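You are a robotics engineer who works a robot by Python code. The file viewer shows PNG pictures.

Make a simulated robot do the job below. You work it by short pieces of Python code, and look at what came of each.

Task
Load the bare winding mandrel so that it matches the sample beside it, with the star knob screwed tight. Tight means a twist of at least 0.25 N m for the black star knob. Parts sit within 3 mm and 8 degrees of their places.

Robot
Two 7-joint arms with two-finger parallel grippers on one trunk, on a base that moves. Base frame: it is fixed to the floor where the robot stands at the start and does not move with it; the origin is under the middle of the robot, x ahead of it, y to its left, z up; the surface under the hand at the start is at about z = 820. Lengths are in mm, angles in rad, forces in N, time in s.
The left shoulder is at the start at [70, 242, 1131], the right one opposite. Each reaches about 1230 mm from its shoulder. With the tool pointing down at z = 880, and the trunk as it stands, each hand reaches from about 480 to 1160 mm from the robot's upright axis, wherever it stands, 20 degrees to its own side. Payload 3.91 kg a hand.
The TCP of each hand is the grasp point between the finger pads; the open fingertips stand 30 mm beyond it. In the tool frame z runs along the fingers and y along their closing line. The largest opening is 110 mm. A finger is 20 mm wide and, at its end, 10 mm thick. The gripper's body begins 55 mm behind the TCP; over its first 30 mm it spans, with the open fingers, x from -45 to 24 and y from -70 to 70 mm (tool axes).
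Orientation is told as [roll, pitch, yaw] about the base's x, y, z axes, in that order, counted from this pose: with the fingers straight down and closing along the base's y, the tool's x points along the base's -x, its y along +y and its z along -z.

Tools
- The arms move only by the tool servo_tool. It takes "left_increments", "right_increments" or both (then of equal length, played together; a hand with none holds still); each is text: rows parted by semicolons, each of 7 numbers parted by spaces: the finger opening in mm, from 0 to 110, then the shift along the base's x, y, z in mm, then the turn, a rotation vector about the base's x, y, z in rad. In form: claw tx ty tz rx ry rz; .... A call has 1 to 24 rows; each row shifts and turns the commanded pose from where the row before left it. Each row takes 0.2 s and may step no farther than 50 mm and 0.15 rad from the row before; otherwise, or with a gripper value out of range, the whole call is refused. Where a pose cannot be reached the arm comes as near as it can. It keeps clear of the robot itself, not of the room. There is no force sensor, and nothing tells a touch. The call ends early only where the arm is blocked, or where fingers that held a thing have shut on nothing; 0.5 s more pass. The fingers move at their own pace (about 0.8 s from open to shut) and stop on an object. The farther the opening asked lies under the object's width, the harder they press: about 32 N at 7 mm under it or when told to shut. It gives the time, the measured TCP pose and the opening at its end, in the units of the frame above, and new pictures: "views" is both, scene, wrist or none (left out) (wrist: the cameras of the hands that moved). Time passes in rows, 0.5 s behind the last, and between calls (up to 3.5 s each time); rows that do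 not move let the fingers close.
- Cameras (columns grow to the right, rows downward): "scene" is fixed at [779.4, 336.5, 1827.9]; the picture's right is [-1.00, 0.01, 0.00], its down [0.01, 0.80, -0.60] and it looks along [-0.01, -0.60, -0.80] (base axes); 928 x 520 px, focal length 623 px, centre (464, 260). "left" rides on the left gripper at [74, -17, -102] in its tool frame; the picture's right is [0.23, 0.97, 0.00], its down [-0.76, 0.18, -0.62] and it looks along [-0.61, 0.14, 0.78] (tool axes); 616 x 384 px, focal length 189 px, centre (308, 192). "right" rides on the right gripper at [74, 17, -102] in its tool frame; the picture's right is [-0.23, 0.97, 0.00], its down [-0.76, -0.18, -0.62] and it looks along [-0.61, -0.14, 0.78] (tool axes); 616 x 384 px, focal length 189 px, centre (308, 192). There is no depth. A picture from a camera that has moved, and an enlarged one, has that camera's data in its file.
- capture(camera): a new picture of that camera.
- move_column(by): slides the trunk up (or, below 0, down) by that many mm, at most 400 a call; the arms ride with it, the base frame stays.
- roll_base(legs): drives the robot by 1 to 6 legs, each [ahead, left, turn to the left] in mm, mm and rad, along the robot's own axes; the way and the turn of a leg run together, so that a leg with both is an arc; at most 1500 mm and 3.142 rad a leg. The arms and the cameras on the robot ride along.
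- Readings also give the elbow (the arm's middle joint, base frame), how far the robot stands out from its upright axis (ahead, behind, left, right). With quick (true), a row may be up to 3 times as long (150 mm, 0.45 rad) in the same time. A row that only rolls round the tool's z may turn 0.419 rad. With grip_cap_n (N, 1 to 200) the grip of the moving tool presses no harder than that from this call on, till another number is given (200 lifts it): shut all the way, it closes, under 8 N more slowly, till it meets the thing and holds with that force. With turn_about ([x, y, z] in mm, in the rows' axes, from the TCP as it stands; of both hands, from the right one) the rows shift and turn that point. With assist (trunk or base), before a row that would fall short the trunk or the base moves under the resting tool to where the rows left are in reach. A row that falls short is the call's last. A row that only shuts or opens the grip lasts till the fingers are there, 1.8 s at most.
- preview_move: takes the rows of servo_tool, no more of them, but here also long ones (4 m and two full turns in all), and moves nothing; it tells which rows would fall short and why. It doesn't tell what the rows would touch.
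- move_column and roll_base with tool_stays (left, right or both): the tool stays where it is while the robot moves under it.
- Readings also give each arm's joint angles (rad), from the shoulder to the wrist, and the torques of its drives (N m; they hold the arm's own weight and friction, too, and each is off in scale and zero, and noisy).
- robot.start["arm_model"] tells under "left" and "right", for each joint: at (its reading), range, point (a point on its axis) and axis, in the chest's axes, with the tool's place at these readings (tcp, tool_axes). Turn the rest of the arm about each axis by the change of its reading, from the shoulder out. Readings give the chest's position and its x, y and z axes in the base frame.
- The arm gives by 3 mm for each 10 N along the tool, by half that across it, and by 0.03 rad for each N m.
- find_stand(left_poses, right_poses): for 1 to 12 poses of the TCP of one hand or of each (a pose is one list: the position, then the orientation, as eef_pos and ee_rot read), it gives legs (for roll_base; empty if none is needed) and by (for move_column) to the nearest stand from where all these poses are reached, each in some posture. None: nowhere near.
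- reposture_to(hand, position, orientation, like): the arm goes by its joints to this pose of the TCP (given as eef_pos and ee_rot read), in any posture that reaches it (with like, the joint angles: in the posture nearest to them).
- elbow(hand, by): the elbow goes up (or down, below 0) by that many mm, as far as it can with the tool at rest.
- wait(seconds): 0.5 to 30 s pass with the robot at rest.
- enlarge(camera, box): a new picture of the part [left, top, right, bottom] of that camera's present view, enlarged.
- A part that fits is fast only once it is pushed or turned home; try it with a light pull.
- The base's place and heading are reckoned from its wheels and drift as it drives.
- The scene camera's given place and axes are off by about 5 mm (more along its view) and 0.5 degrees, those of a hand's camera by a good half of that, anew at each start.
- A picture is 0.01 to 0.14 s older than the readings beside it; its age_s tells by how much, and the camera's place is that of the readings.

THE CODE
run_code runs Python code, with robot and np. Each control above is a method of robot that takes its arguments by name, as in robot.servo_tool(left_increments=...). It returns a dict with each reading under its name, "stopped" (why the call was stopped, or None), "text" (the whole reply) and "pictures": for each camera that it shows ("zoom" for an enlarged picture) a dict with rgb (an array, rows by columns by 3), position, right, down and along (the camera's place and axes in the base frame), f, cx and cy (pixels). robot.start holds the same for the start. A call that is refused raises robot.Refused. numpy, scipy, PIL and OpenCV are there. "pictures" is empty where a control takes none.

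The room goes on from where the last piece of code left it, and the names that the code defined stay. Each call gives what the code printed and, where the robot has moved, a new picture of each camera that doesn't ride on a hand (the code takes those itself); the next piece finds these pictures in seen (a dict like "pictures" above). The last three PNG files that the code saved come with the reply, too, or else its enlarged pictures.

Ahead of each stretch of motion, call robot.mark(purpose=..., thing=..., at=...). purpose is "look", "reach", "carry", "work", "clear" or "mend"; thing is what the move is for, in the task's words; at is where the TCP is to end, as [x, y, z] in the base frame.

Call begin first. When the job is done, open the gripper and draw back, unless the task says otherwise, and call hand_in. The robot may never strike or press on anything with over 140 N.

Request:
begin()

```text
The code runs in /workdir/runs/start0.
clock: 0.0
left_eef_pos: [701.5, 124.7, 1282.4]
left_ee_rot: [0.001, 0.001, 0.0]
left_finger_gap: 109.9
left_joint angles: [2.042, 0.675, -1.517, 1.763, 2.004, -1.827, 1.154]
left_joint torques: [45.3, -7.82, 18.26, -7.24, 0.19, 0.01, -0.2]
left_elbow: [468.3, 553.1, 1335.0]
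right_eef_pos: [588.0, -449.5, 1222.1]
right_ee_rot: [0.002, 0.003, -0.001]
right_finger_gap: 109.9
right_joint angles: [1.836, 1.281, -1.281, 2.021, -1.248, 2.014, -2.318]
right_joint torques: [29.39, -8.8, 13.02, -3.4, -0.01, 0.17, -0.01]
right_elbow: [249.3, -748.1, 1188.1]
trunk travel left (down, up): [-576.0, 364.0]
robot x, y, heading: [1.8, 3.4, 0.002]
stands out: [761.0, 270.0, 631.0, 841.0]
chest position: [9.5, -3.5, 1130.0]
chest axes: [[1.0, 0.0, -0.0083], [0.0, 1.0, 0.0021], [0.0083, -0.0021, 1.0]]
at 0 s; pictures: scene
```

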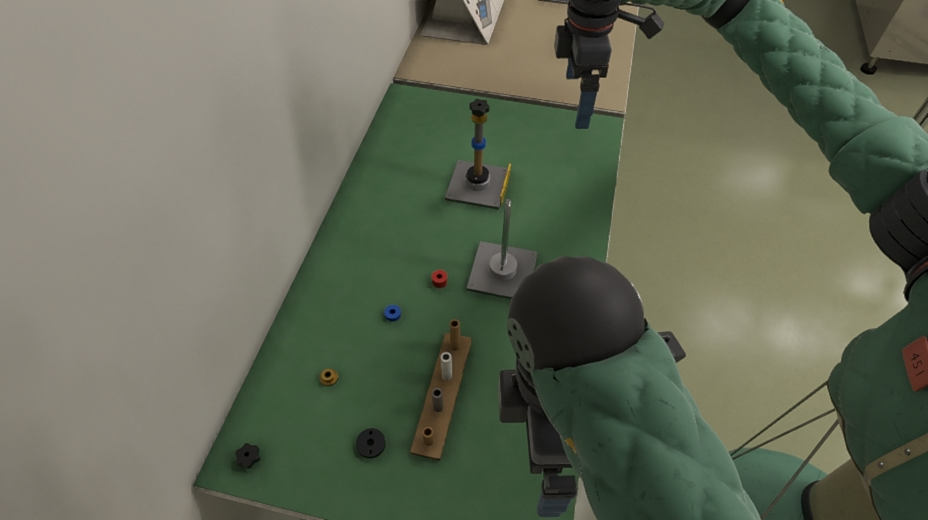

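```python
print({k:v for k,v in robot.start.items() if k not in('pictures','text')})
from PIL import Image
def sv(p,name): Image.fromarray(p['rgb']).save(name)
z1=robot.enlarge(camera='scene',box=[420,85,540,215])['pictures']['zoom']; sv(z1,'a.png')
z2=robot.enlarge(camera='scene',box=[420,190,560,310])['pictures']['zoom']; sv(z2,'b.png')
z3=robot.enlarge(camera='scene',box=[340,305,490,470])['pictures']['zoom']; sv(z3,'c.png')
print({k:(v if k!='rgb' else v.shape) for k,v in z1.items()})
print({k:(v if k!='rgb' else v.shape) for k,v in robot.start['pictures']['scene'].items()})
```

```text
{'stopped': None, 'clock': 0.0, 'left_eef_pos': [701.5, 124.7, 1282.4], 'left_ee_rot': [0.001, 0.001, 0.0], 'left_finger_gap': 109.9, 'left_joint angles': [2.042, 0.675, -1.517, 1.763, 2.004, -1.827, 1.154], 'left_joint torques': [45.3, -7.82, 18.26, -7.24, 0.19, 0.01, -0.2], 'left_elbow': [468.3, 553.1, 1335.0], 'right_eef_pos': [588.0, -449.5, 1222.1], 'right_ee_rot': [0.002, 0.003, -0.001], 'right_finger_gap': 109.9, 'right_joint angles': [1.836, 1.281, -1.281, 2.021, -1.248, 2.014, -2.318], 'right_joint torques': [29.39, -8.8, 13.02, -3.4, -0.01, 0.17, -0.01], 'right_elbow': [249.3, -748.1, 1188.1], 'trunk travel left (down, up)': [-576.0, 364.0], 'robot x, y, heading': [1.8, 3.4, 0.002], 'stands out': [761.0, 270.0, 631.0, 841.0], 'chest position': [9.5, -3.5, 1130.0], 'chest axes': [[1.0, 0.0, -0.0083], [0.0, 1.0, 0.0021], [0.0083, -0.0021, 1.0]], 'arm_model': {'left': {'at': [2.04204, 0.67492, -1.51756, 1.76208, 2.00329, -1.82719, 1.15401], 'range': [[-1.15192, 2.96706], [-0.40143, 2.56563], [-2.56563, 2.56563], [0.03491, 2.51327], [-2.86234, 2.86234], [-2.00713, 2.00713], [-3.00197, 3.00197]], 'point': [[60.6, 158.2, 0.9], [60.6, 244.9, 0.7], [173.0, 346.4, 59.0], [454.9, 554.2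, 207.3], [545.8, 430.4, 264.7], [677.4, 130.4, 353.7], [678.2, 130.2, 298.7]], 'axis': [[0.0, -1.0, 0.0021], [-0.4613, 0.0019, 0.8872], [-0.6928, -0.6255, -0.3589], [0.4902, -0.0434, -0.8706], [-0.3876, 0.8837, -0.2623], [-0.9143, -0.4048, -0.0131], [-0.0156, 0.0029, 0.9999]], 'slides': [False, False, False, False, False, False, False], 'tcp': [680.3, 129.8, 163.7], 'tool_axes': [[-0.9999, -0.0001, -0.0156], [-0.0001, 1.0, -0.0029], [0.0156, -0.0029, -0.9999]]}, 'right': {'at': [1.83521, 1.28072, -1.28037, 2.02022, -1.24756, 2.01376, -2.31692], 'range': [[-1.15192, 2.96706], [-0.40143, 2.56563], [-2.56563, 2.56563], [0.03491, 2.51327], [-2.86234, 2.86234], [-2.00713, 2.00713], [-3.00197, 3.00197]], 'point': [[60.6, -153.5, 1.6], [60.6, -240.1, 1.7], [105.3, -395.6, 14.6], [239.5, -748.0, 63.9], [358.8, -669.6, 144.7], [564.9, -444.1, 292.8], [565.7, -444.3, 237.8]], 'axis': [[0.0, -1.0, 0.0021], [0.2694, -0.002, -0.963], [0.2754, -0.9581, 0.079], [-0.5224, -0.0801, 0.849], [0.6072, 0.6641, 0.4363], [-0.7336, 0.6794, -0.0131], [0.0155, -0.0026, -0.9999]], 'slides': [False, False, False, False, False, False, False], 'tcp': [567.8, -444.6, 102.8], 'tool_axes': [[-0.9999, 0.0008, -0.0155], [0.0008, 1.0, -0.0026], [0.0155, -0.0026, -0.9999]]}}}
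{'position': array([ 779.4,  336.5, 1827.9]), 'right': array([-0.9999,  0.0145,  0.    ]), 'down': array([ 0.0116,  0.7967, -0.6043]), 'along': array([-0.0088, -0.6042, -0.7968]), 'f': 2492.6, 'cx': 400.0, 'cy': 700.0, 'age_s': 0.044, 'rgb': (520, 928, 3)}
{'position': array([ 779.4,  336.5, 1827.9]), 'right': array([-0.9999,  0.0145,  0.    ]), 'down': array([ 0.0116,  0.7967, -0.6043]), 'along': array([-0.0088, -0.6042, -0.7968]), 'f': 623.1, 'cx': 464.0, 'cy': 260.0, 'age_s': 0.044, 'rgb': (520, 928, 3)}
at 0 s; pictures: a.png, b.png, c.png
```

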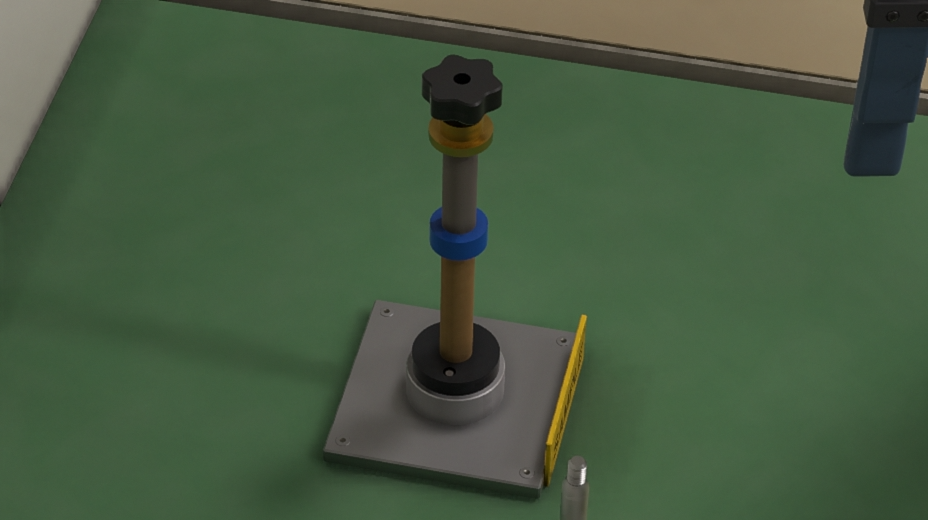

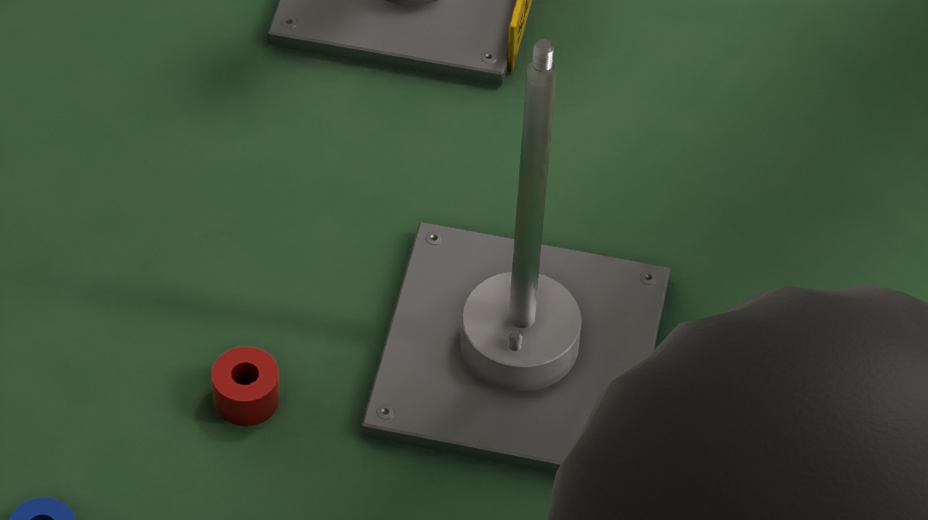

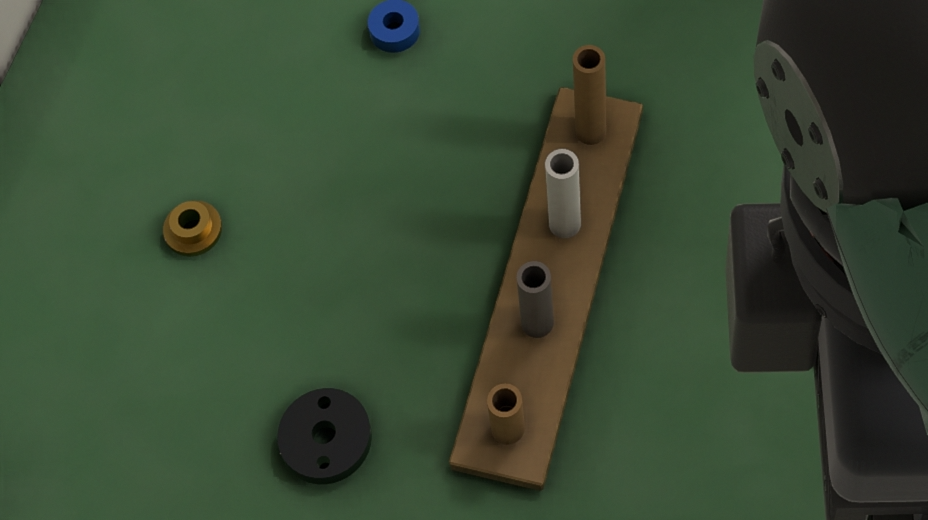

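```python
Z={}
def zoom(cam,box,name):
    p=robot.enlarge(camera=cam,box=box)['pictures']['zoom']; sv(p,name+'.png'); Z[name]=p; return p
def cap(cam,name):
    p=robot.capture(camera=cam)['pictures'][cam]; sv(p,name+'.png'); Z[name]=p; return p
Z['z1']=z1;Z['z2']=z2;Z['z3']=z3
zoom('scene',[440,92,520,152],'s_top')
zoom('scene',[440,137,520,197],'s_bot')
zoom('scene',[465,230,545,290],'m_bot')
zoom('scene',[465,190,545,250],'m_top')
zoom('scene',[210,430,290,485],'knob')
zoom('scene',[330,415,410,470],'disc')
zoom('scene',[290,350,370,405],'brass')
zoom('scene',[365,265,455,330],'rings')
cap('left','L0');cap('right','R0');cap('scene','S0')
for k in ['L0','R0','s_top']: print({a:(v if a!='rgb' else v.shape) for a,v in Z[k].items()})
```

```text
{'position': array([ 627.6,  106.6, 1386.3]), 'right': array([-0.2295,  0.9733,  0.0024]), 'down': array([0.7614, 0.178 , 0.6234]), 'along': array([ 0.6063,  0.1449, -0.7819]), 'f': 188.7, 'cx': 308.0, 'cy': 192.0, 'age_s': 0.016, 'rgb': (384, 616, 3)}
{'position': array([ 516. , -432. , 1322.5]), 'right': array([0.2275, 0.9738, 0.0029]), 'down': array([ 0.7619, -0.1799,  0.6222]), 'along': array([ 0.6064, -0.1394, -0.7829]), 'f': 188.7, 'cx': 308.0, 'cy': 192.0, 'age_s': 0.034, 'rgb': (384, 616, 3)}
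{'position': array([ 779.4,  336.5, 1827.9]), 'right': array([-0.9999,  0.0145,  0.    ]), 'down': array([ 0.0116,  0.7967, -0.6043]), 'along': array([-0.0088, -0.6042, -0.7968]), 'f': 5400.6, 'cx': 325.3, 'cy': 1456.0, 'age_s': 0.044, 'rgb': (520, 928, 3)}
at 0 s; pictures: L0.png, R0.png, S0.png
```

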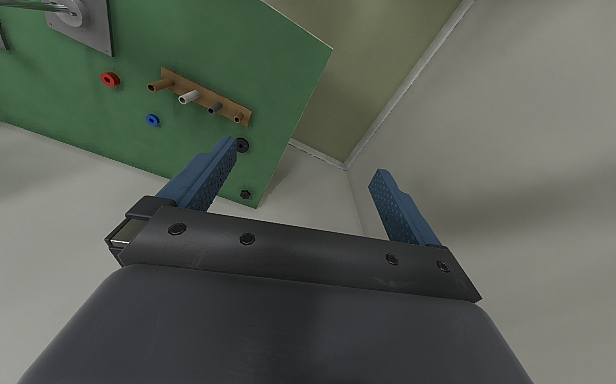

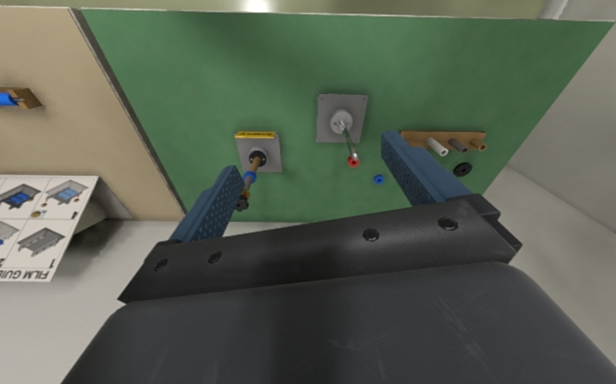

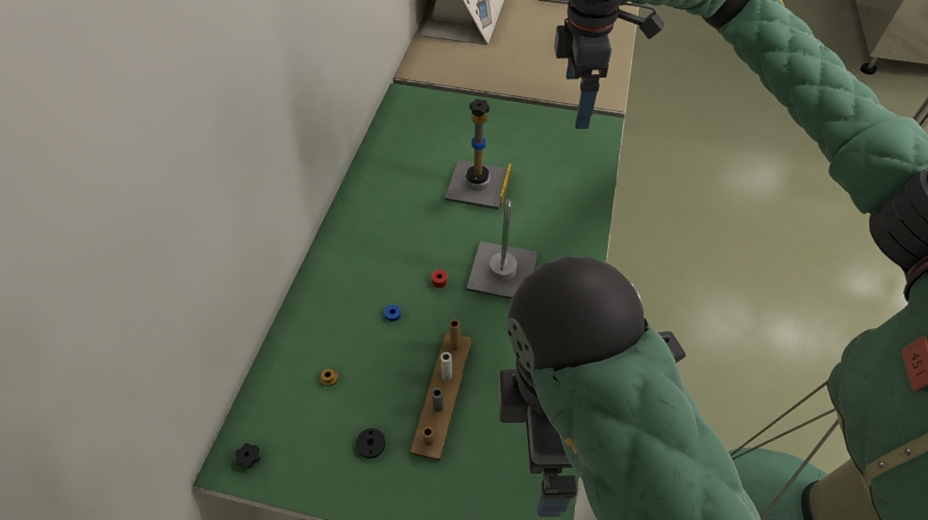

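View /workdir/runs/start0/s_top.png

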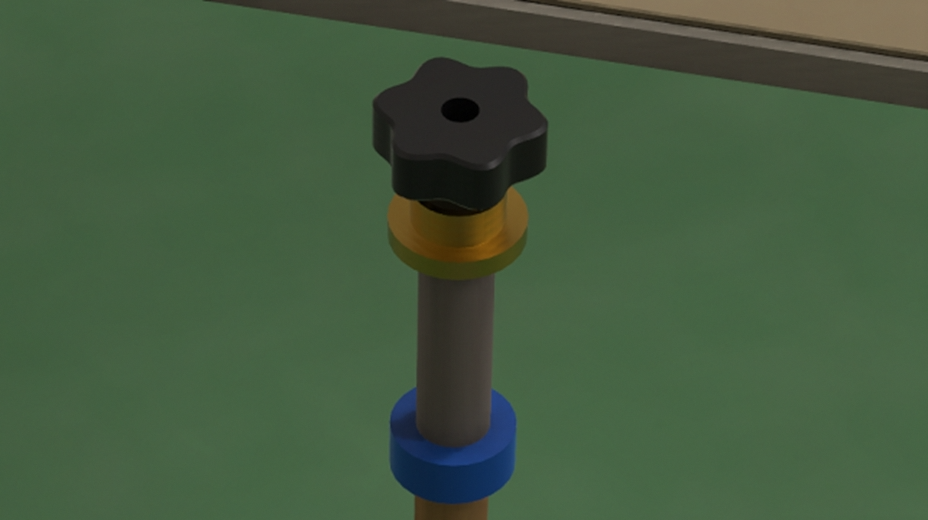

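View /workdir/runs/start0/s_bot.png

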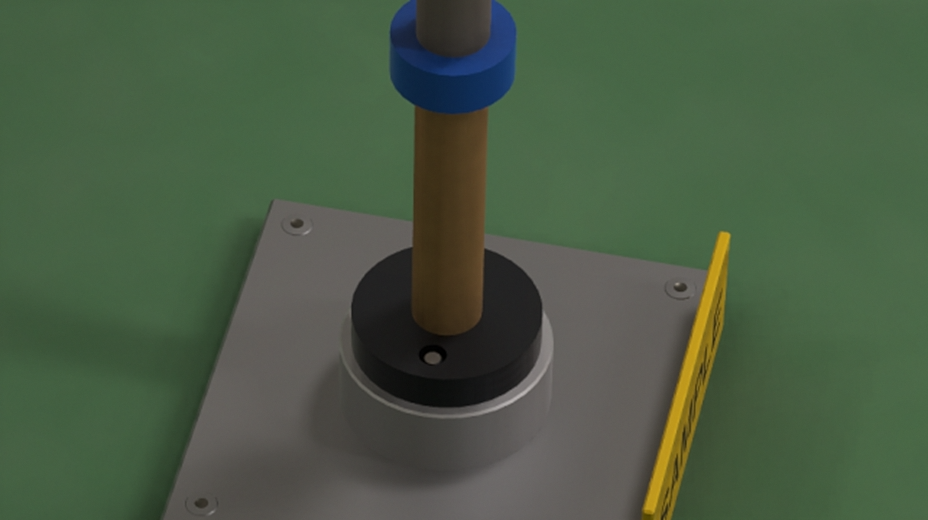

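View /workdir/runs/start0/m_bot.png

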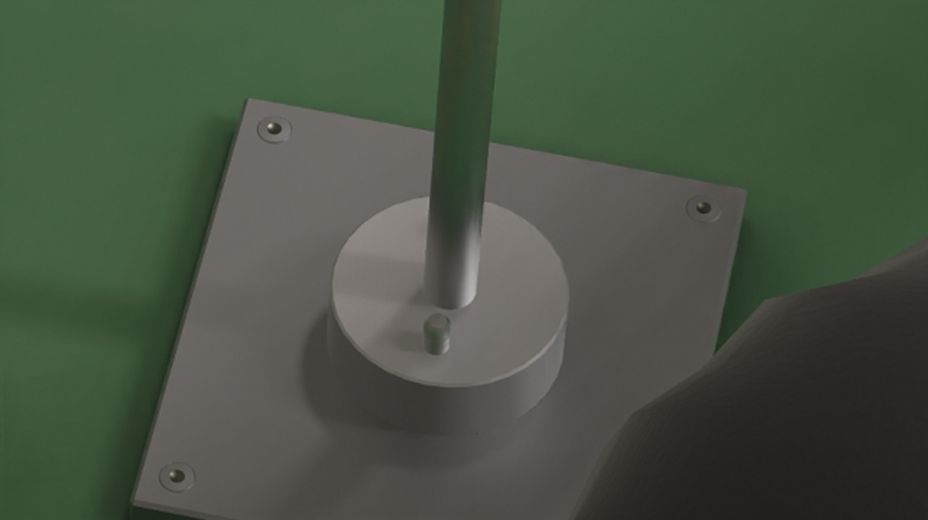

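View /workdir/runs/start0/m_top.png

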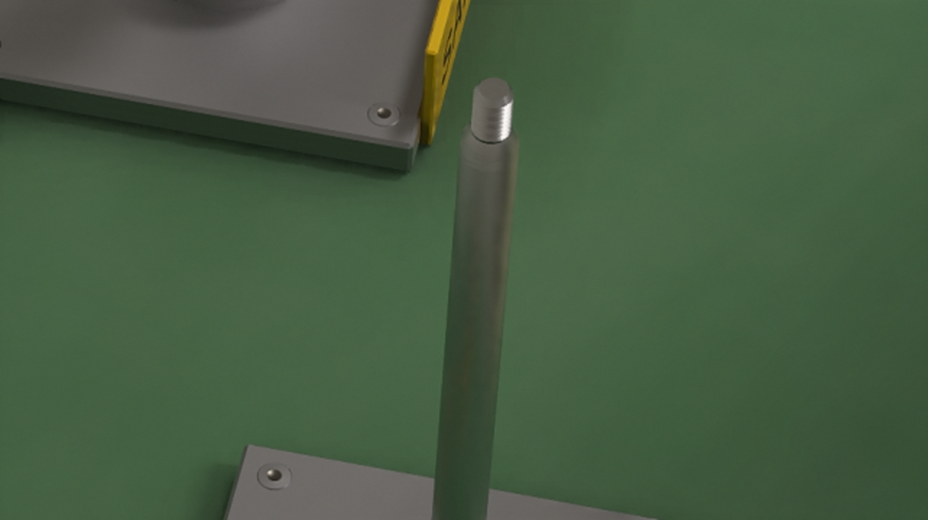

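View /workdir/runs/start0/knob.png

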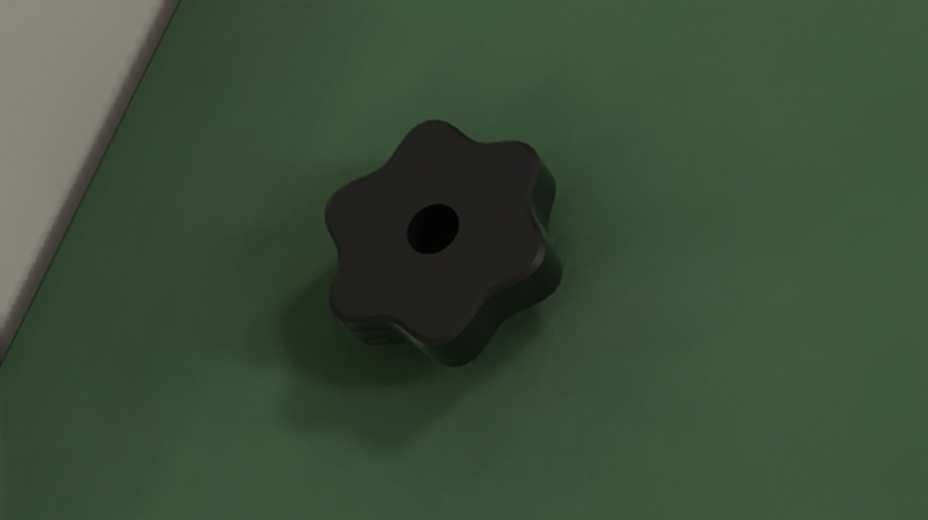

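View /workdir/runs/start0/disc.png

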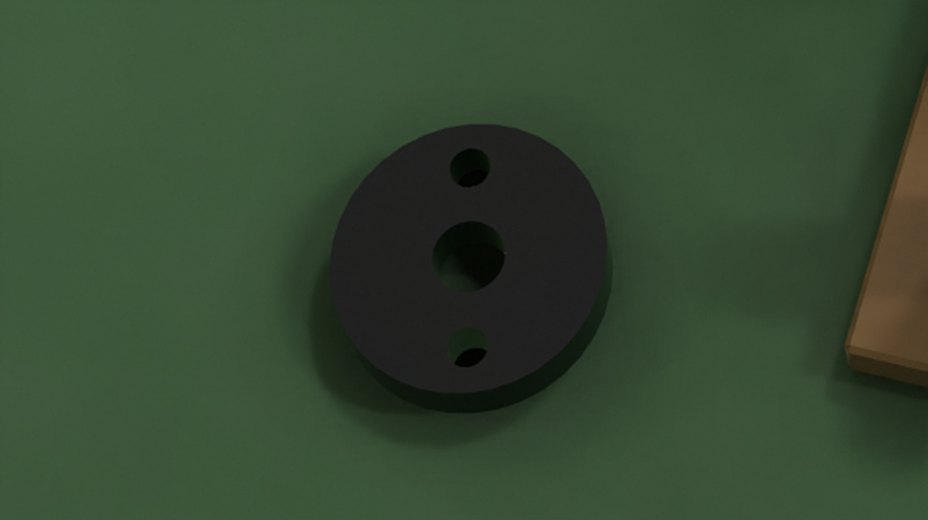

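View /workdir/runs/start0/brass.png

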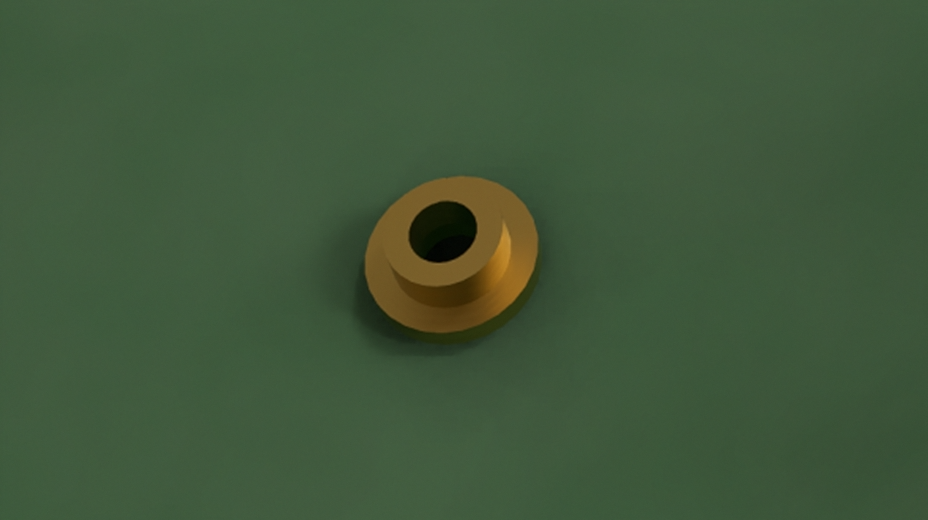

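View /workdir/runs/start0/rings.png

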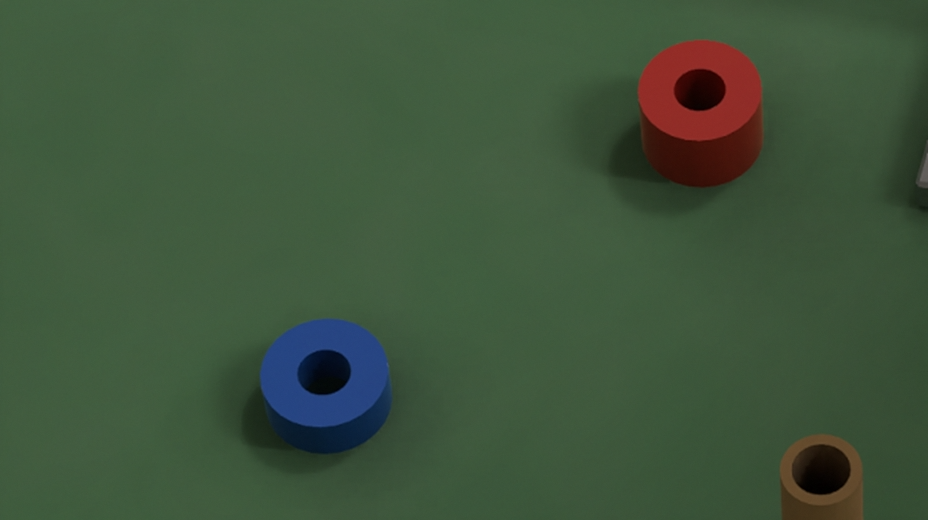

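```python
def ray(p,u,v):
    d=np.array(p['along'])+np.array(p['right'])*(u-p['cx'])/p['f']+np.array(p['down'])*(v-p['cy'])/p['f']
    return np.array(p['position'],float),d/np.linalg.norm(d)
def onz(p,u,v,z):
    o,d=ray(p,u,v); return o+d*(z-o[2])/d[2]
def proj(p,X):
    d=np.array(X,float)-p['position']; z=d@p['along']
    return np.stack([p['cx']+p['f']*(d@p['right'])/z,p['cy']+p['f']*(d@p['down'])/z],-1)
def tri(obs):
    A=np.zeros((3,3));b=np.zeros(3);rs=[ray(*o) for o in obs]
    for o,d in rs:
        M=np.eye(3)-np.outer(d,d);A+=M;b+=M@o
    X=np.linalg.solve(A,b)
    return X,[round(float(np.linalg.norm(np.cross(X-o,d))),1) for o,d in rs]
def zat(p,u,v,xy):
    o,d=ray(p,u,v); t=((np.array(xy)-o[:2])@d[:2])/(d[:2]@d[:2]); return o+t*d
np.set_printoptions(precision=2,suppress=True,linewidth=160)
zoom('right',[300,85,400,190],'r_m')
zoom('right',[215,120,300,220],'r_s')
zoom('left',[135,55,275,165],'l_t')
zoom('left',[0,0,130,100],'l_m')
zoom('right',[390,115,500,185],'r_t')
zoom('left',[215,130,285,210],'l_k')
print(onz(Z['m_bot'],450,290,850), onz(Z['s_bot'],447,312,862))
```

```text
[ 691.5  -395.39  850.  ] [ 734.72 -633.02  862.  ]
at 0 s; pictures: l_m.png, r_t.png, l_k.png
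```

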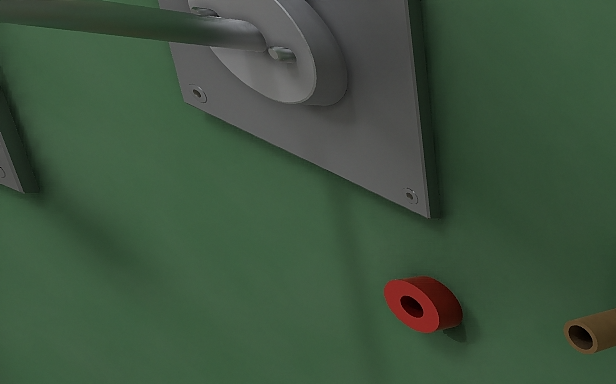

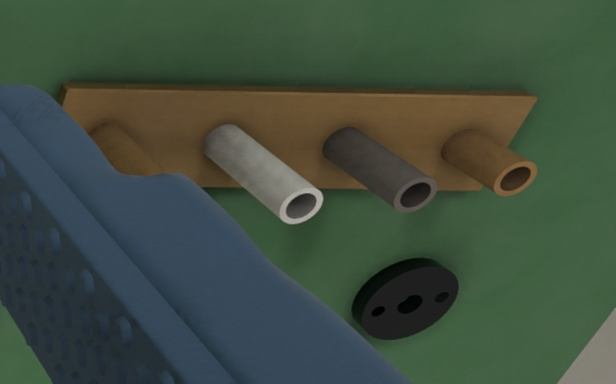

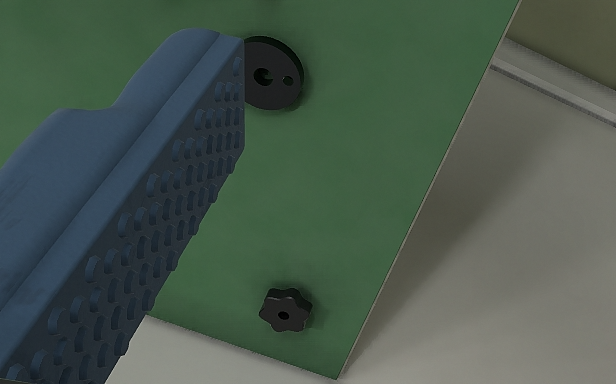

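View /workdir/runs/start0/r_m.png

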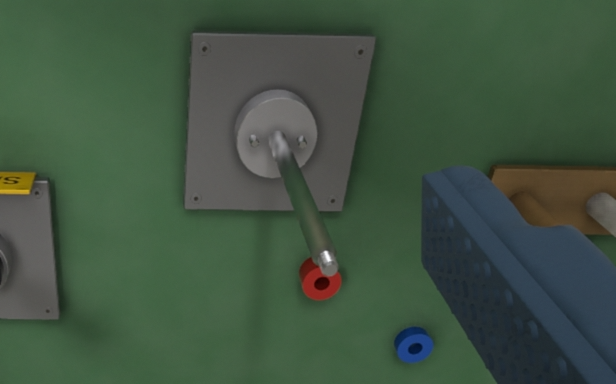

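View /workdir/runs/start0/r_s.png

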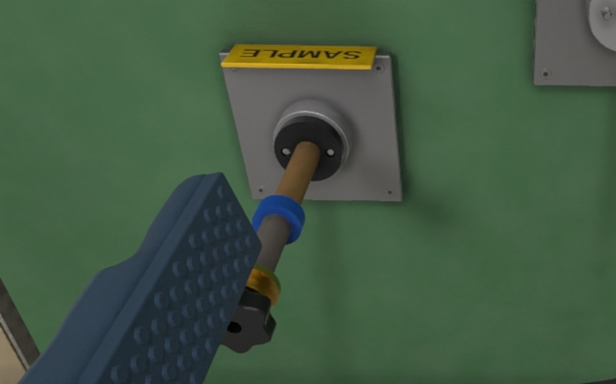

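View /workdir/runs/start0/l_t.png

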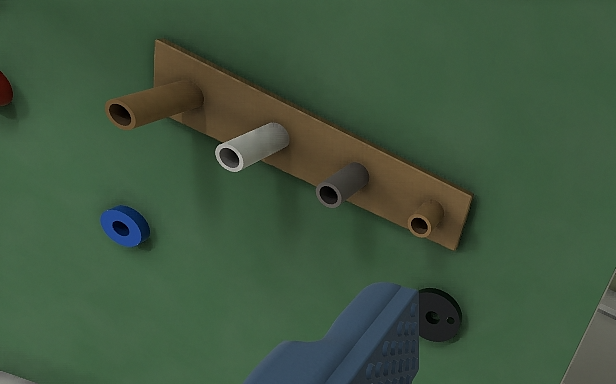

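```python
F={
'tip':[('m_top',494,88),('r_m',330,270)],
'red':[('rings',700,90),('r_m',321.5,283),('l_m',412,306)],
'blue':[('rings',324,372),('r_m',415.3,348.5),('l_t',120.5,228.5)],
'disc':[('disc',468.5,257),('r_t',409.5,304),('l_k',263,77)],
'discA':[('disc',470,168),('r_t',377.5,311.5)],
'discB':[('disc',468,347),('r_t',441.5,297),('l_k',287.5,81)],
'knob':[('knob',433,228.5),('l_k',283.5,315.5)],
'brownL':[('rings',821.5,469),('l_t',119.5,113.5),('l_m',581,336)],
'white':[('z3',562,163),('l_t',229.5,158.5),('r_t',301,205.5)],
'grey':[('z3',533.5,276),('l_t',328.5,195),('r_t',415.5,194)],
'brownS':[('z3',504.5,399),('l_t',420,225.5),('r_t',515.5,178)],
'h1':[('m_bot',274,129),('r_m',196.3,199),('l_m',197,93)],
'h2':[('m_bot',177,476),('r_m',332.5,201),('l_m',410,196)],
'h3':[('m_bot',703,208),('r_m',204.5,48.5)],
'sh1':[('s_bot',297,224),('r_s',261,190)],
'sh2':[('s_bot',201,503),('r_s',389.5,192)],
'sh4':[('m_top',384,114),('r_s',378.5,68)],
'sknob':[('s_top',460,110),('r_s',234,327)],
'spin':[('s_bot',432.5,357),('r_s',331,152.5)],
'pinB':[('m_bot',437,322),('r_m',303,142.5),('l_m',272,52)],
}
T={}
for k,ob in F.items():
    X,e=tri([(Z[n],u,v) for n,u,v in ob]);T[k]=X;print(k,X,e)
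```

```text
tip [ 689.74 -388.64 1036.42] [3.6, 3.6]
red [ 814.62 -365.65  842.71] [5.2, 3.2, 2.6]
blue [ 902.24 -290.9   835.66] [5.0, 3.2, 2.4]
disc [924.33 -40.68 834.75] [4.3, 3.1, 2.0]
discA [924.82 -58.02 835.77] [3.4, 3.4]
discB [923.24 -24.87 835.05] [4.2, 3.1, 1.9]
knob [1121.72  -21.3   842.97] [3.0, 3.0]
brownL [ 787.97 -221.82  903.8 ] [4.1, 1.8, 2.3]
white [ 799.86 -157.67  904.13] [4.6, 2.6, 3.4]
grey [814.21 -99.68 891.42] [4.7, 2.4, 3.4]
brownS [828.68 -41.54 872.78] [4.8, 2.7, 3.2]
h1 [ 727.19 -449.27  833.68] [5.3, 3.1, 2.9]
h2 [ 752.11 -350.64  833.73] [5.1, 3.1, 2.9]
h3 [ 627.58 -424.35  839.08] [3.6, 3.6]
sh1 [ 769.21 -686.34  836.21] [4.6, 4.6]
sh2 [ 794.17 -588.35  835.98] [4.3, 4.3]
sh4 [ 695.17 -562.25  837.94] [4.2, 4.2]
sknob [ 733.71 -626.76 1047.28] [4.1, 4.1]
spin [ 736.29 -608.63  866.23] [4.2, 4.2]
pinB [ 693.63 -371.93  862.24] [5.1, 3.9, 2.4]
at 0 s; pictures: none, as the robot has not moved
```

```python
def dia(n,px,X):
    p=Z[n]; return px*((np.array(X)-p['position'])@p['along'])/p['f']
print('disc',dia('disc',277,T['disc']),'hole',dia('disc',72,T['disc']),'pinhole',dia('disc',40,T['disc']))
a=onz(Z['disc'],470,168,832);b=onz(Z['disc'],468,347,832);print(a,b,np.linalg.norm(a-b),np.degrees(np.arctan2(*(b-a)[1::-1])))
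print('blue',dia('rings',128,T['blue']),dia('rings',53,T['blue']))
print('brown',dia('rings',82,T['brownL']),dia('rings',58,T['brownL']))
B=onz(Z['brass'],443,231,836);print('brass',B,dia('brass',120,B),dia('brass',68,B),dia('brass',173,B-[0,0,12]))
print('knob',dia('knob',52,T['knob']))
for uv in [(436,121),(530,146),(541,258),(440,339),(335,314),(326,210)]:
    q=onz(Z['knob'],*uv,843)-onz(Z['knob'],433,228.5,843);print(q,np.linalg.norm(q),np.degrees(np.arctan2(q[1],q[0])))
print('thread',dia('m_top',40,T['tip']),'rod',dia('m_top',60,T['tip']-[0,0,25]),dia('m_bot',54,[690,-390,860]),'pin',dia('m_bot',26,T['pinB']),'hub',dia('m_bot',236,[690,-390,852]))
# scene-only heights
S=Z['m_bot']
for z in [845,850,855]:
    c=onz(S,450,290,z); print(z,c,'tip',zat(Z['m_top'],494,88,c[:2]),'shoulder',zat(Z['m_top'],491,130,c[:2])[2],zat(Z['m_top'],488,152,c[:2])[2],'hub bottom',zat(S,446,340,c[:2])[2])
c=onz(Z['s_bot'],447,345,850);print('sample hub top',c)
for nm,n,u,v in [('disc top','s_bot',447,311),('blue bot','s_top',452,463),('blue top','s_top',453,423),('brass bot','s_top',457,236),('flange top','s_top',458,221),('brass top','s_top',458,185),('knob lobes bot','s_top',459,152),('knob top','s_top',460,110)]:
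    print(nm,zat(Z[n],u,v,c[:2]))
for nm,t,b in [('brownL',(589,58),(591,130)),('white',(562,163),(565,224)),('grey',(533.5,276),(536.5,321)),('brownS',(504.5,399),(507,428))]:
    c=onz(Z['z3'],*b,828);print(nm,c,zat(Z['z3'],*t,c[:2]))
for nm,n,t,b in [('blue','rings',(324,372),(328,399)),('red','rings',(700,90),(702,136)),('disc','disc',(468.5,257),(475,277)),('brass','brass',(443,231),(454,264))]:
    c=onz(Z[n],*b,820);print(nm,c,zat(Z[n],*t,c[:2]))
a=onz(Z['r_m'],254,141,860);b=onz(Z['r_m'],303,142.5,860);print(a,b,np.linalg.norm(a-b),np.degrees(np.arctan2(*(b-a)[1::-1])))
print(np.degrees(np.arctan2(*(T['h2']-T['h1'])[1::-1])))
zoom('scene',[415,315,485,385],'tubes1');zoom('scene',[400,380,470,460],'tubes2');zoom('right',[325,108,360,135],'r_pins')
```

```text
disc 47.8611778311959 hole 12.4404505554011 pinhole 6.911361419667278
[928.35 -61.59 832.  ] [926.26 -29.62 832.  ] 32.03113265696511 93.72616147827466
blue 30.005957210685025 12.424341657549268
brown 17.659415491274068 12.490806079193852
brass [1010.95 -167.3   836.  ] 22.256497468570952 12.612015232190208 32.36722057574873
knob 8.808273445154876
[  3.16 -18.78   0.  ] 19.040656472176696 -80.45180005091186
[-13.79 -14.14   0.  ] 19.749394748615725 -134.28842197223153
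[-19.26   5.35   0.  ] 19.991635932343595 164.48848339352142
[-4.87 18.89  0.  ] 19.50870503175467 104.44145339867703
[13.62 14.4   0.  ] 19.822693070555868 46.603517044635566
[18.82 -3.47  0.  ] 19.134168410496947 -10.437618121969216
thread 7.921871953060341 rod 12.104116673063462 12.108262037551382 pin 5.768582727452594 hub 53.19614358404621
845 [ 691.05 -399.13  845.  ] tip [ 691.46 -399.18 1028.28] shoulder 1015.8145202882698 1009.1593526320919 hub bottom 825.8101610254887
850 [ 691.5  -395.39  850.  ] tip [ 691.9  -395.43 1032.35] shoulder 1019.9455889611346 1013.3242760595409 hub bottom 830.9077794962109
855 [ 691.95 -391.64  855.  ] tip [ 692.35 -391.69 1036.42] shoulder 1024.076657633999 1017.4891994869898 hub bottom 836.0053979669326
sample hub top [ 734.5  -633.36  850.  ]
disc top [ 734.71 -633.37  862.01]
blue bot [ 734.95 -633.38  941.6 ]
blue top [ 734.95 -633.38  954.25]
brass bot [ 735.1  -633.39 1010.87]
flange top [ 734.95 -633.38 1015.25]
brass top [ 735.16 -633.39 1025.63]
knob lobes bot [ 735.11 -633.39 1035.03]
knob top [ 735.12 -633.39 1046.83]
brownL [ 787.07 -224.68  828.  ] [ 787.28 -224.68  907.6 ]
white [ 802.   -165.11  828.  ] [ 802.05 -165.11  899.08]
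grey [ 817.34 -107.5   828.  ] [ 817.03 -107.52  884.05]
brownS [832.15 -48.03 828.  ] [831.65 -48.1  867.28]
blue [ 905.27 -298.69  820.  ] [ 905.13 -298.72  831.88]
red [ 817.   -373.89  820.  ] [ 816.89 -373.89  839.47]
disc [927.76 -46.53 820.  ] [927.77 -46.52 829.46]
brass [1011.82 -168.55  820.  ] [1011.58 -168.66  833.31]
[ 682.44 -401.52  860.  ] [ 690.88 -369.87  860.  ] 32.75101696725669 75.0617323145561
75.8179828530864
at 0 s; pictures: tubes1.png, tubes2.png, r_pins.png
```

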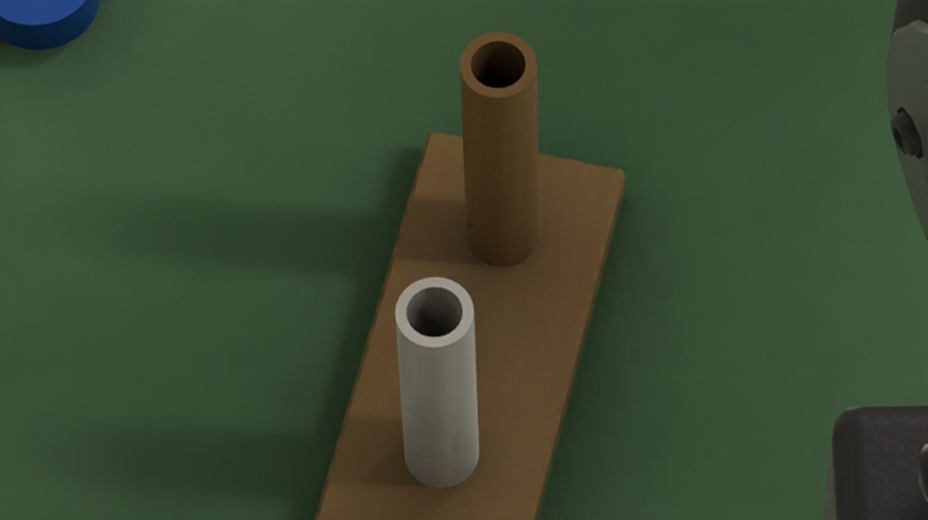

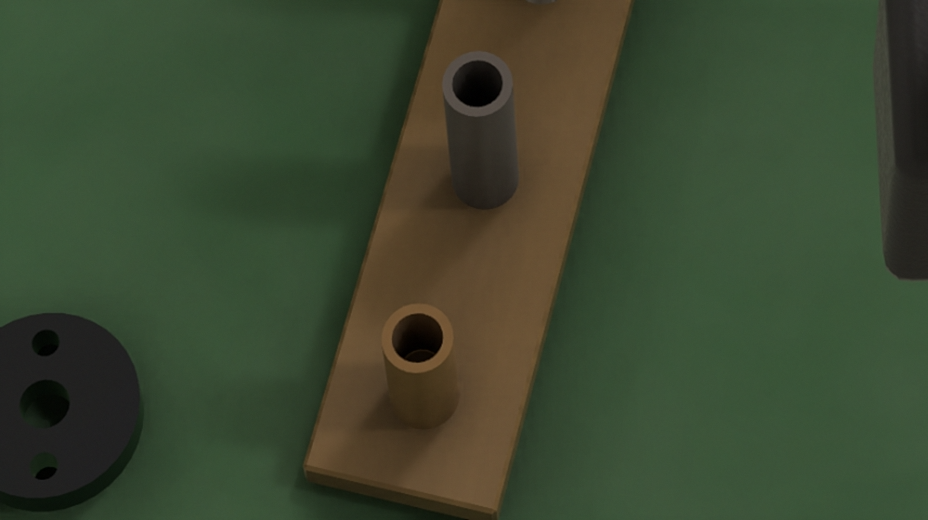

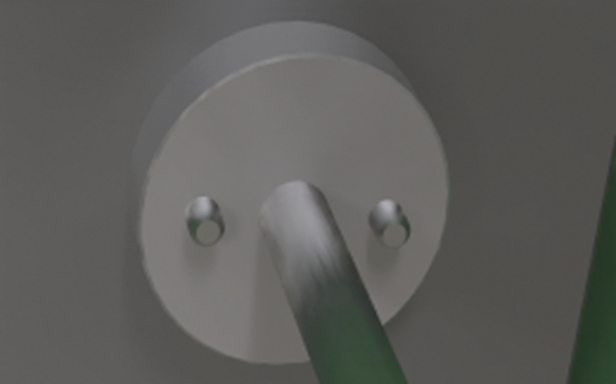

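```python
zoom('scene',[530,0,690,135],'grip_r');zoom('scene',[470,250,710,520],'grip_l');zoom('left',[150,110,470,290],'fing_l')
from scipy.spatial.transform import Rotation as Rot, Slerp
R0=np.diag([-1.,1,-1])
def Rtool(yaw,tilt=0): # degrees; tilt>0: fingers lean forward along azimuth yaw
    return Rot.from_euler('xyz',[0,-np.radians(tilt),np.radians(yaw)]).as_matrix()@R0
def rpy(R): return Rot.from_matrix(R@R0.T).as_euler('xyz')
def fromrpy(e): return Rot.from_euler('xyz',e).as_matrix()@R0
poses=[[1124,-23,860,0,0,-0.3],[691,-395,1060,0,0,0],[915,-35,851,*rpy(Rtool(-45,42))],[685,-382,881,*rpy(Rtool(-63,42))],[890,-295,851,*rpy(Rtool(-18,42))],[1011,-168,855,0,0,-0.5]]
poses=[[float(x) for x in p] for p in poses]
print(robot.find_stand(left_poses=poses)['text'])
print([m for m in dir(robot) if not m.startswith('_')])
```

```text
legs: [[225.0, -75.0, 0.0]]
by: 0.0
['Refused', 'start']
at 0 s; pictures: scene, grip_r.png, grip_l.png, fing_l.png
```

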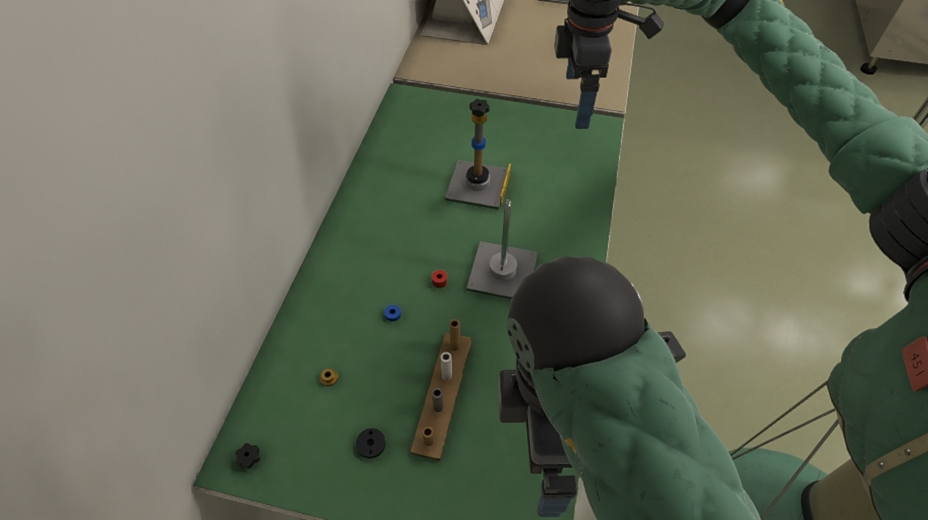

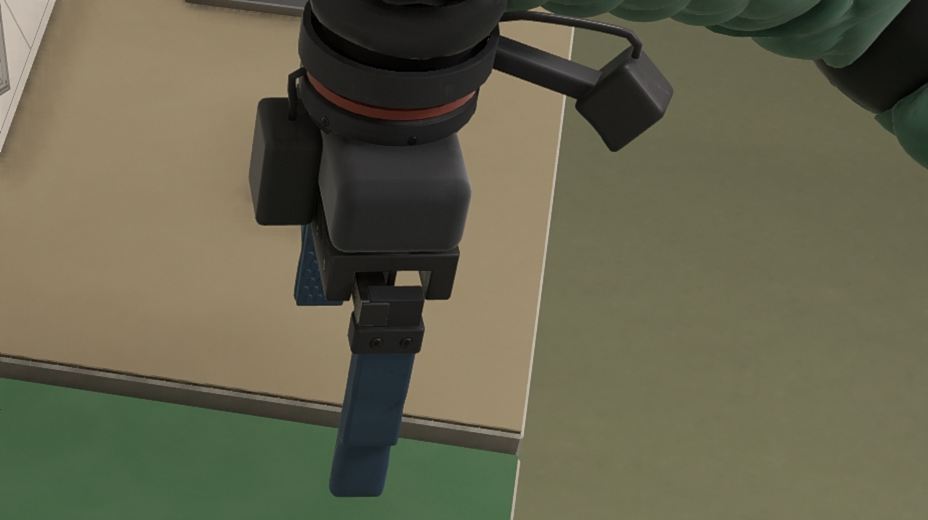

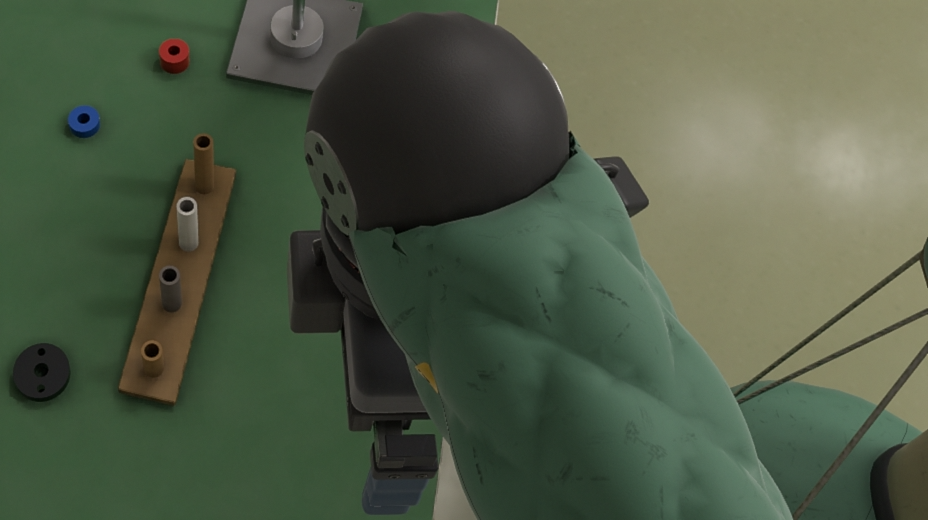

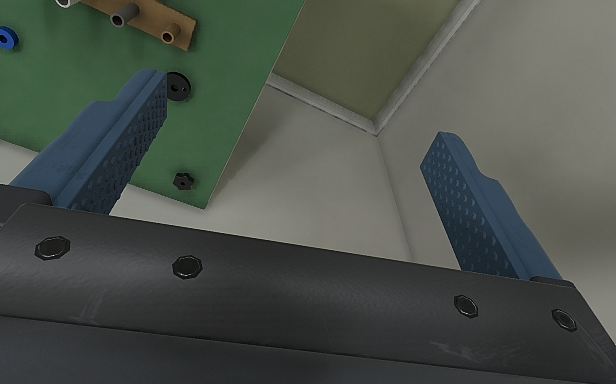

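```python
AM=robot.start['arm_model']
def fk(q,hand='left',pts=False):
    m=AM[hand];R=np.eye(3);t=np.zeros(3);P=[]
    for i in range(7):
        a=np.array(m['axis'][i]);a/=np.linalg.norm(a);p=np.array(m['point'][i])
        P.append(R@p+t)
        Ri=Rot.from_rotvec(a*(q[i]-m['at'][i])).as_matrix()
        t=t+R@(p-Ri@p);R=R@Ri
    out=(R@np.array(m['tcp'])+t,R@np.array(m['tool_axes']).T)
    return out+(np.array(P),) if pts else out
st=robot.start
C=np.array(st['chest axes']).T;c0=np.array(st['chest position'])
p,R=fk(st['left_joint angles']);print(C@p+c0,C@R)
for p in poses: print(p,robot.find_stand(left_poses=[p])['text'].replace('\n',' '))
for tgt in [[1124,-23,860],[1060,-23,860],[1000,-23,860]]:
    d=np.array(tgt)-st['left_eef_pos']
    print(robot.preview_move(left_increments='110 %f %f %f 0 0 0'%tuple(d))['text'])
S=Z['S0']
for uv in [(624,118),(608,260),(576,510),(195,485),(393,84),(320,518)]: print(uv,onz(S,*uv,820))
for z in [100,200,300]: print([onz(S,*uv,z) for uv in [(735,459),(770,449),(825,475)]])
print(onz(S,828,385,1100),onz(S,802,500,800))
```

```text
[ 690.65  125.7  1288.39] [[-1.    0.    0.01]
 [ 0.    1.   -0.  ]
 [-0.01 -0.   -1.  ]]
[1124.0, -23.0, 860.0, 0.0, 0.0, -0.3] legs: [[300.0, 0.0, 0.0]] by: 0.0
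[691.0, -395.0, 1060.0, 0.0, 0.0, 0.0] legs: [[75.0, -75.0, 0.0]] by: 0.0
[915.0, -35.0, 851.0, -5.551115123125783e-17, -0.7330382858376183, -0.7853981633974483] legs: [] by: 0.0
[685.0, -382.0, 881.0, -2.220446049250313e-16, -0.7330382858376184, -1.0995574287564274] legs: [] by: 0.0
[890.0, -295.0, 851.0, 2.7755575615628914e-17, -0.7330382858376184, -0.3141592653589793] legs: [[75.0, 0.0, 0.0]] by: 0.0
[1011.0, -168.0, 855.0, 0.0, 0.0, -0.5] legs: [[225.0, 0.0, 0.0]] by: 0.0
left hand would fall short: row 1 (row 1: the arm is stretched; short by 59.0 mm and 0.0 rad; no clear posture reaches the last pose from here; it does with the base 200.0 mm ahead and 0.0 to the left; with assist the robot looks for a place from which the rows are in reach)
every row is in reach
every row is in reach
(624, 118) [ 369.26 -859.43  820.  ]
(608, 260) [ 475.97 -423.53  820.  ]
(576, 510) [601.07  63.06 820.  ]
(195, 485) [1203.47   15.99  820.  ]
(393, 84) [  943.37 -1001.05   820.  ]
(320, 518) [998.   69.2 820. ]
[array([  11.33, -263.07,  100.  ]), array([ -95.62, -290.11,  100.  ]), array([-224.53, -215.05,  100.  ])]
[array([  55.78, -228.37,  200.  ]), array([ -44.98, -253.84,  200.  ]), array([-166.43, -183.13,  200.  ])]
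[array([ 100.23, -193.67,  300.  ]), array([   5.67, -217.58,  300.  ]), array([-108.33, -151.21,  300.  ])]
[ 311.12   -9.13 1100.  ] [233.55  47.5  800.  ]
at 0 s; pictures: scene
```

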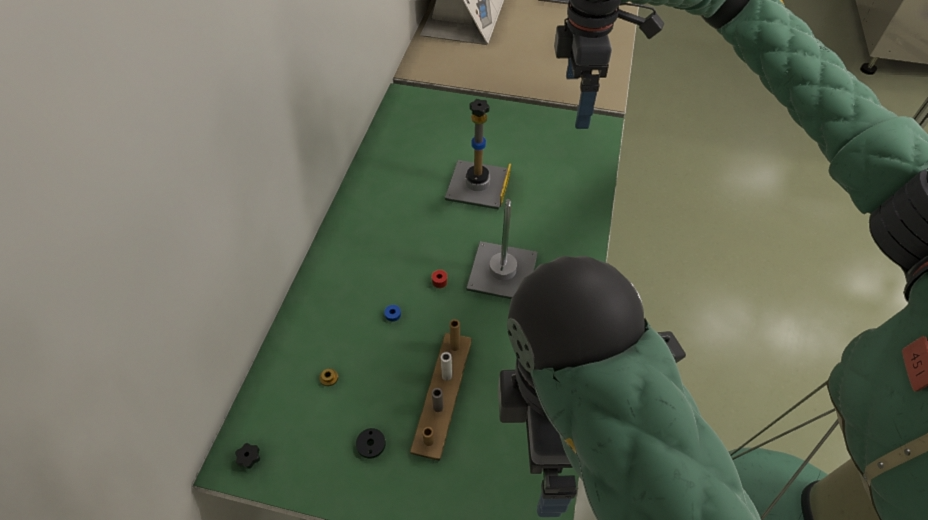

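```python
for k in Z: Z[k]['st']=robot.start; Z[k]['epoch']=0
EP=[0]; CUR=[robot.start]
def upd(r,show=True):
    CUR[0]=r;EP[0]+=1
    if show: print('t',r['clock'],'stop',r['stopped'],'L',r['left_eef_pos'],r['left_ee_rot'],'gap',r['left_finger_gap'],'\n q',r['left_joint angles'],'\n tau',r['left_joint torques'],'\n R',r['right_eef_pos'],r['right_ee_rot'],'chest',r['chest position'],'elbow',r['left_elbow'])
    return r
def zoom(cam,box,name,save=True):
    p=robot.enlarge(camera=cam,box=[int(round(b)) for b in box])['pictures']['zoom']; p['st']=CUR[0];p['epoch']=EP[0];p['cam']=cam
    if save: sv(p,name+'.png')
    Z[name]=p; return p
def cap(cam,name,save=True):
    p=robot.capture(camera=cam)['pictures'][cam]; p['st']=CUR[0];p['epoch']=EP[0];p['cam']=cam
    if save: sv(p,name+'.png')
    Z[name]=p; return p
robot.mark(purpose='reach',thing='black drive disc (stand from which all parts and the mandrel are in reach)',at=[810,-53,1282])
r=upd(robot.roll_base(legs=[[100,12,-0.25]]));print(r['text'])
cap('left','L1');cap('right','R1')
for k in ['L1','R1']: print({a:v for a,v in Z[k].items() if a not in('rgb','st')})
```

```text
t 1.4 stop None L [809.0, -54.3, 1281.7] [0.003, 0.002, -0.249] gap 109.9 
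 q [2.044, 0.677, -1.517, 1.768, 2.005, -1.829, 1.157] 
 tau [47.15, -5.22, 19.15, -6.88, 0.26, -0.17, -0.13] 
 R [555.0, -582.1, 1218.6] [0.004, 0.002, -0.25] chest [108.4, -7.1, 1131.4] elbow [684.4, 419.1, 1336.6]
clock: 1.4
left_eef_pos: [809.0, -54.3, 1281.7]
left_ee_rot: [0.003, 0.002, -0.249]
left_finger_gap: 109.9
left_joint angles: [2.044, 0.677, -1.517, 1.768, 2.005, -1.829, 1.157]
left_joint torques: [47.15, -5.22, 19.15, -6.88, 0.26, -0.17, -0.13]
left_elbow: [684.4, 419.1, 1336.6]
right_eef_pos: [555.0, -582.1, 1218.6]
right_ee_rot: [0.004, 0.002, -0.25]
right_finger_gap: 109.9
right_joint angles: [1.838, 1.283, -1.278, 2.025, -1.243, 2.014, -2.313]
right_joint torques: [29.55, -9.44, 14.23, -3.29, -0.06, 0.21, 0.08]
right_elbow: [151.5, -790.4, 1190.6]
trunk travel left (down, up): [-576.0, 364.0]
robot x, y, heading: [97.3, -1.2, -0.251]
stands out: [762.0, 270.0, 631.0, 843.0]
chest position: [108.4, -7.1, 1131.4]
chest axes: [[0.9688, -0.2477, -0.0112], [0.2477, 0.9688, 0.0032], [0.01, -0.0059, 0.9999]]
{'position': array([ 733.5,  -54.3, 1385.3]), 'right': array([0.02, 1.  , 0.01]), 'down': array([ 0.78, -0.02,  0.62]), 'along': array([ 0.62, -0.01, -0.78]), 'f': 188.7, 'cx': 308.0, 'cy': 192.0, 'age_s': 0.022, 'epoch': 1, 'cam': 'left'}
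{'position': array([ 490.4, -548.9, 1322.7]), 'right': array([0.46, 0.89, 0.  ]), 'down': array([ 0.69, -0.36,  0.62]), 'along': array([ 0.55, -0.29, -0.78]), 'f': 188.7, 'cx': 308.0, 'cy': 192.0, 'age_s': 0.04, 'epoch': 1, 'cam': 'right'}
at 1 s; pictures: scene, L1.png, R1.png
```

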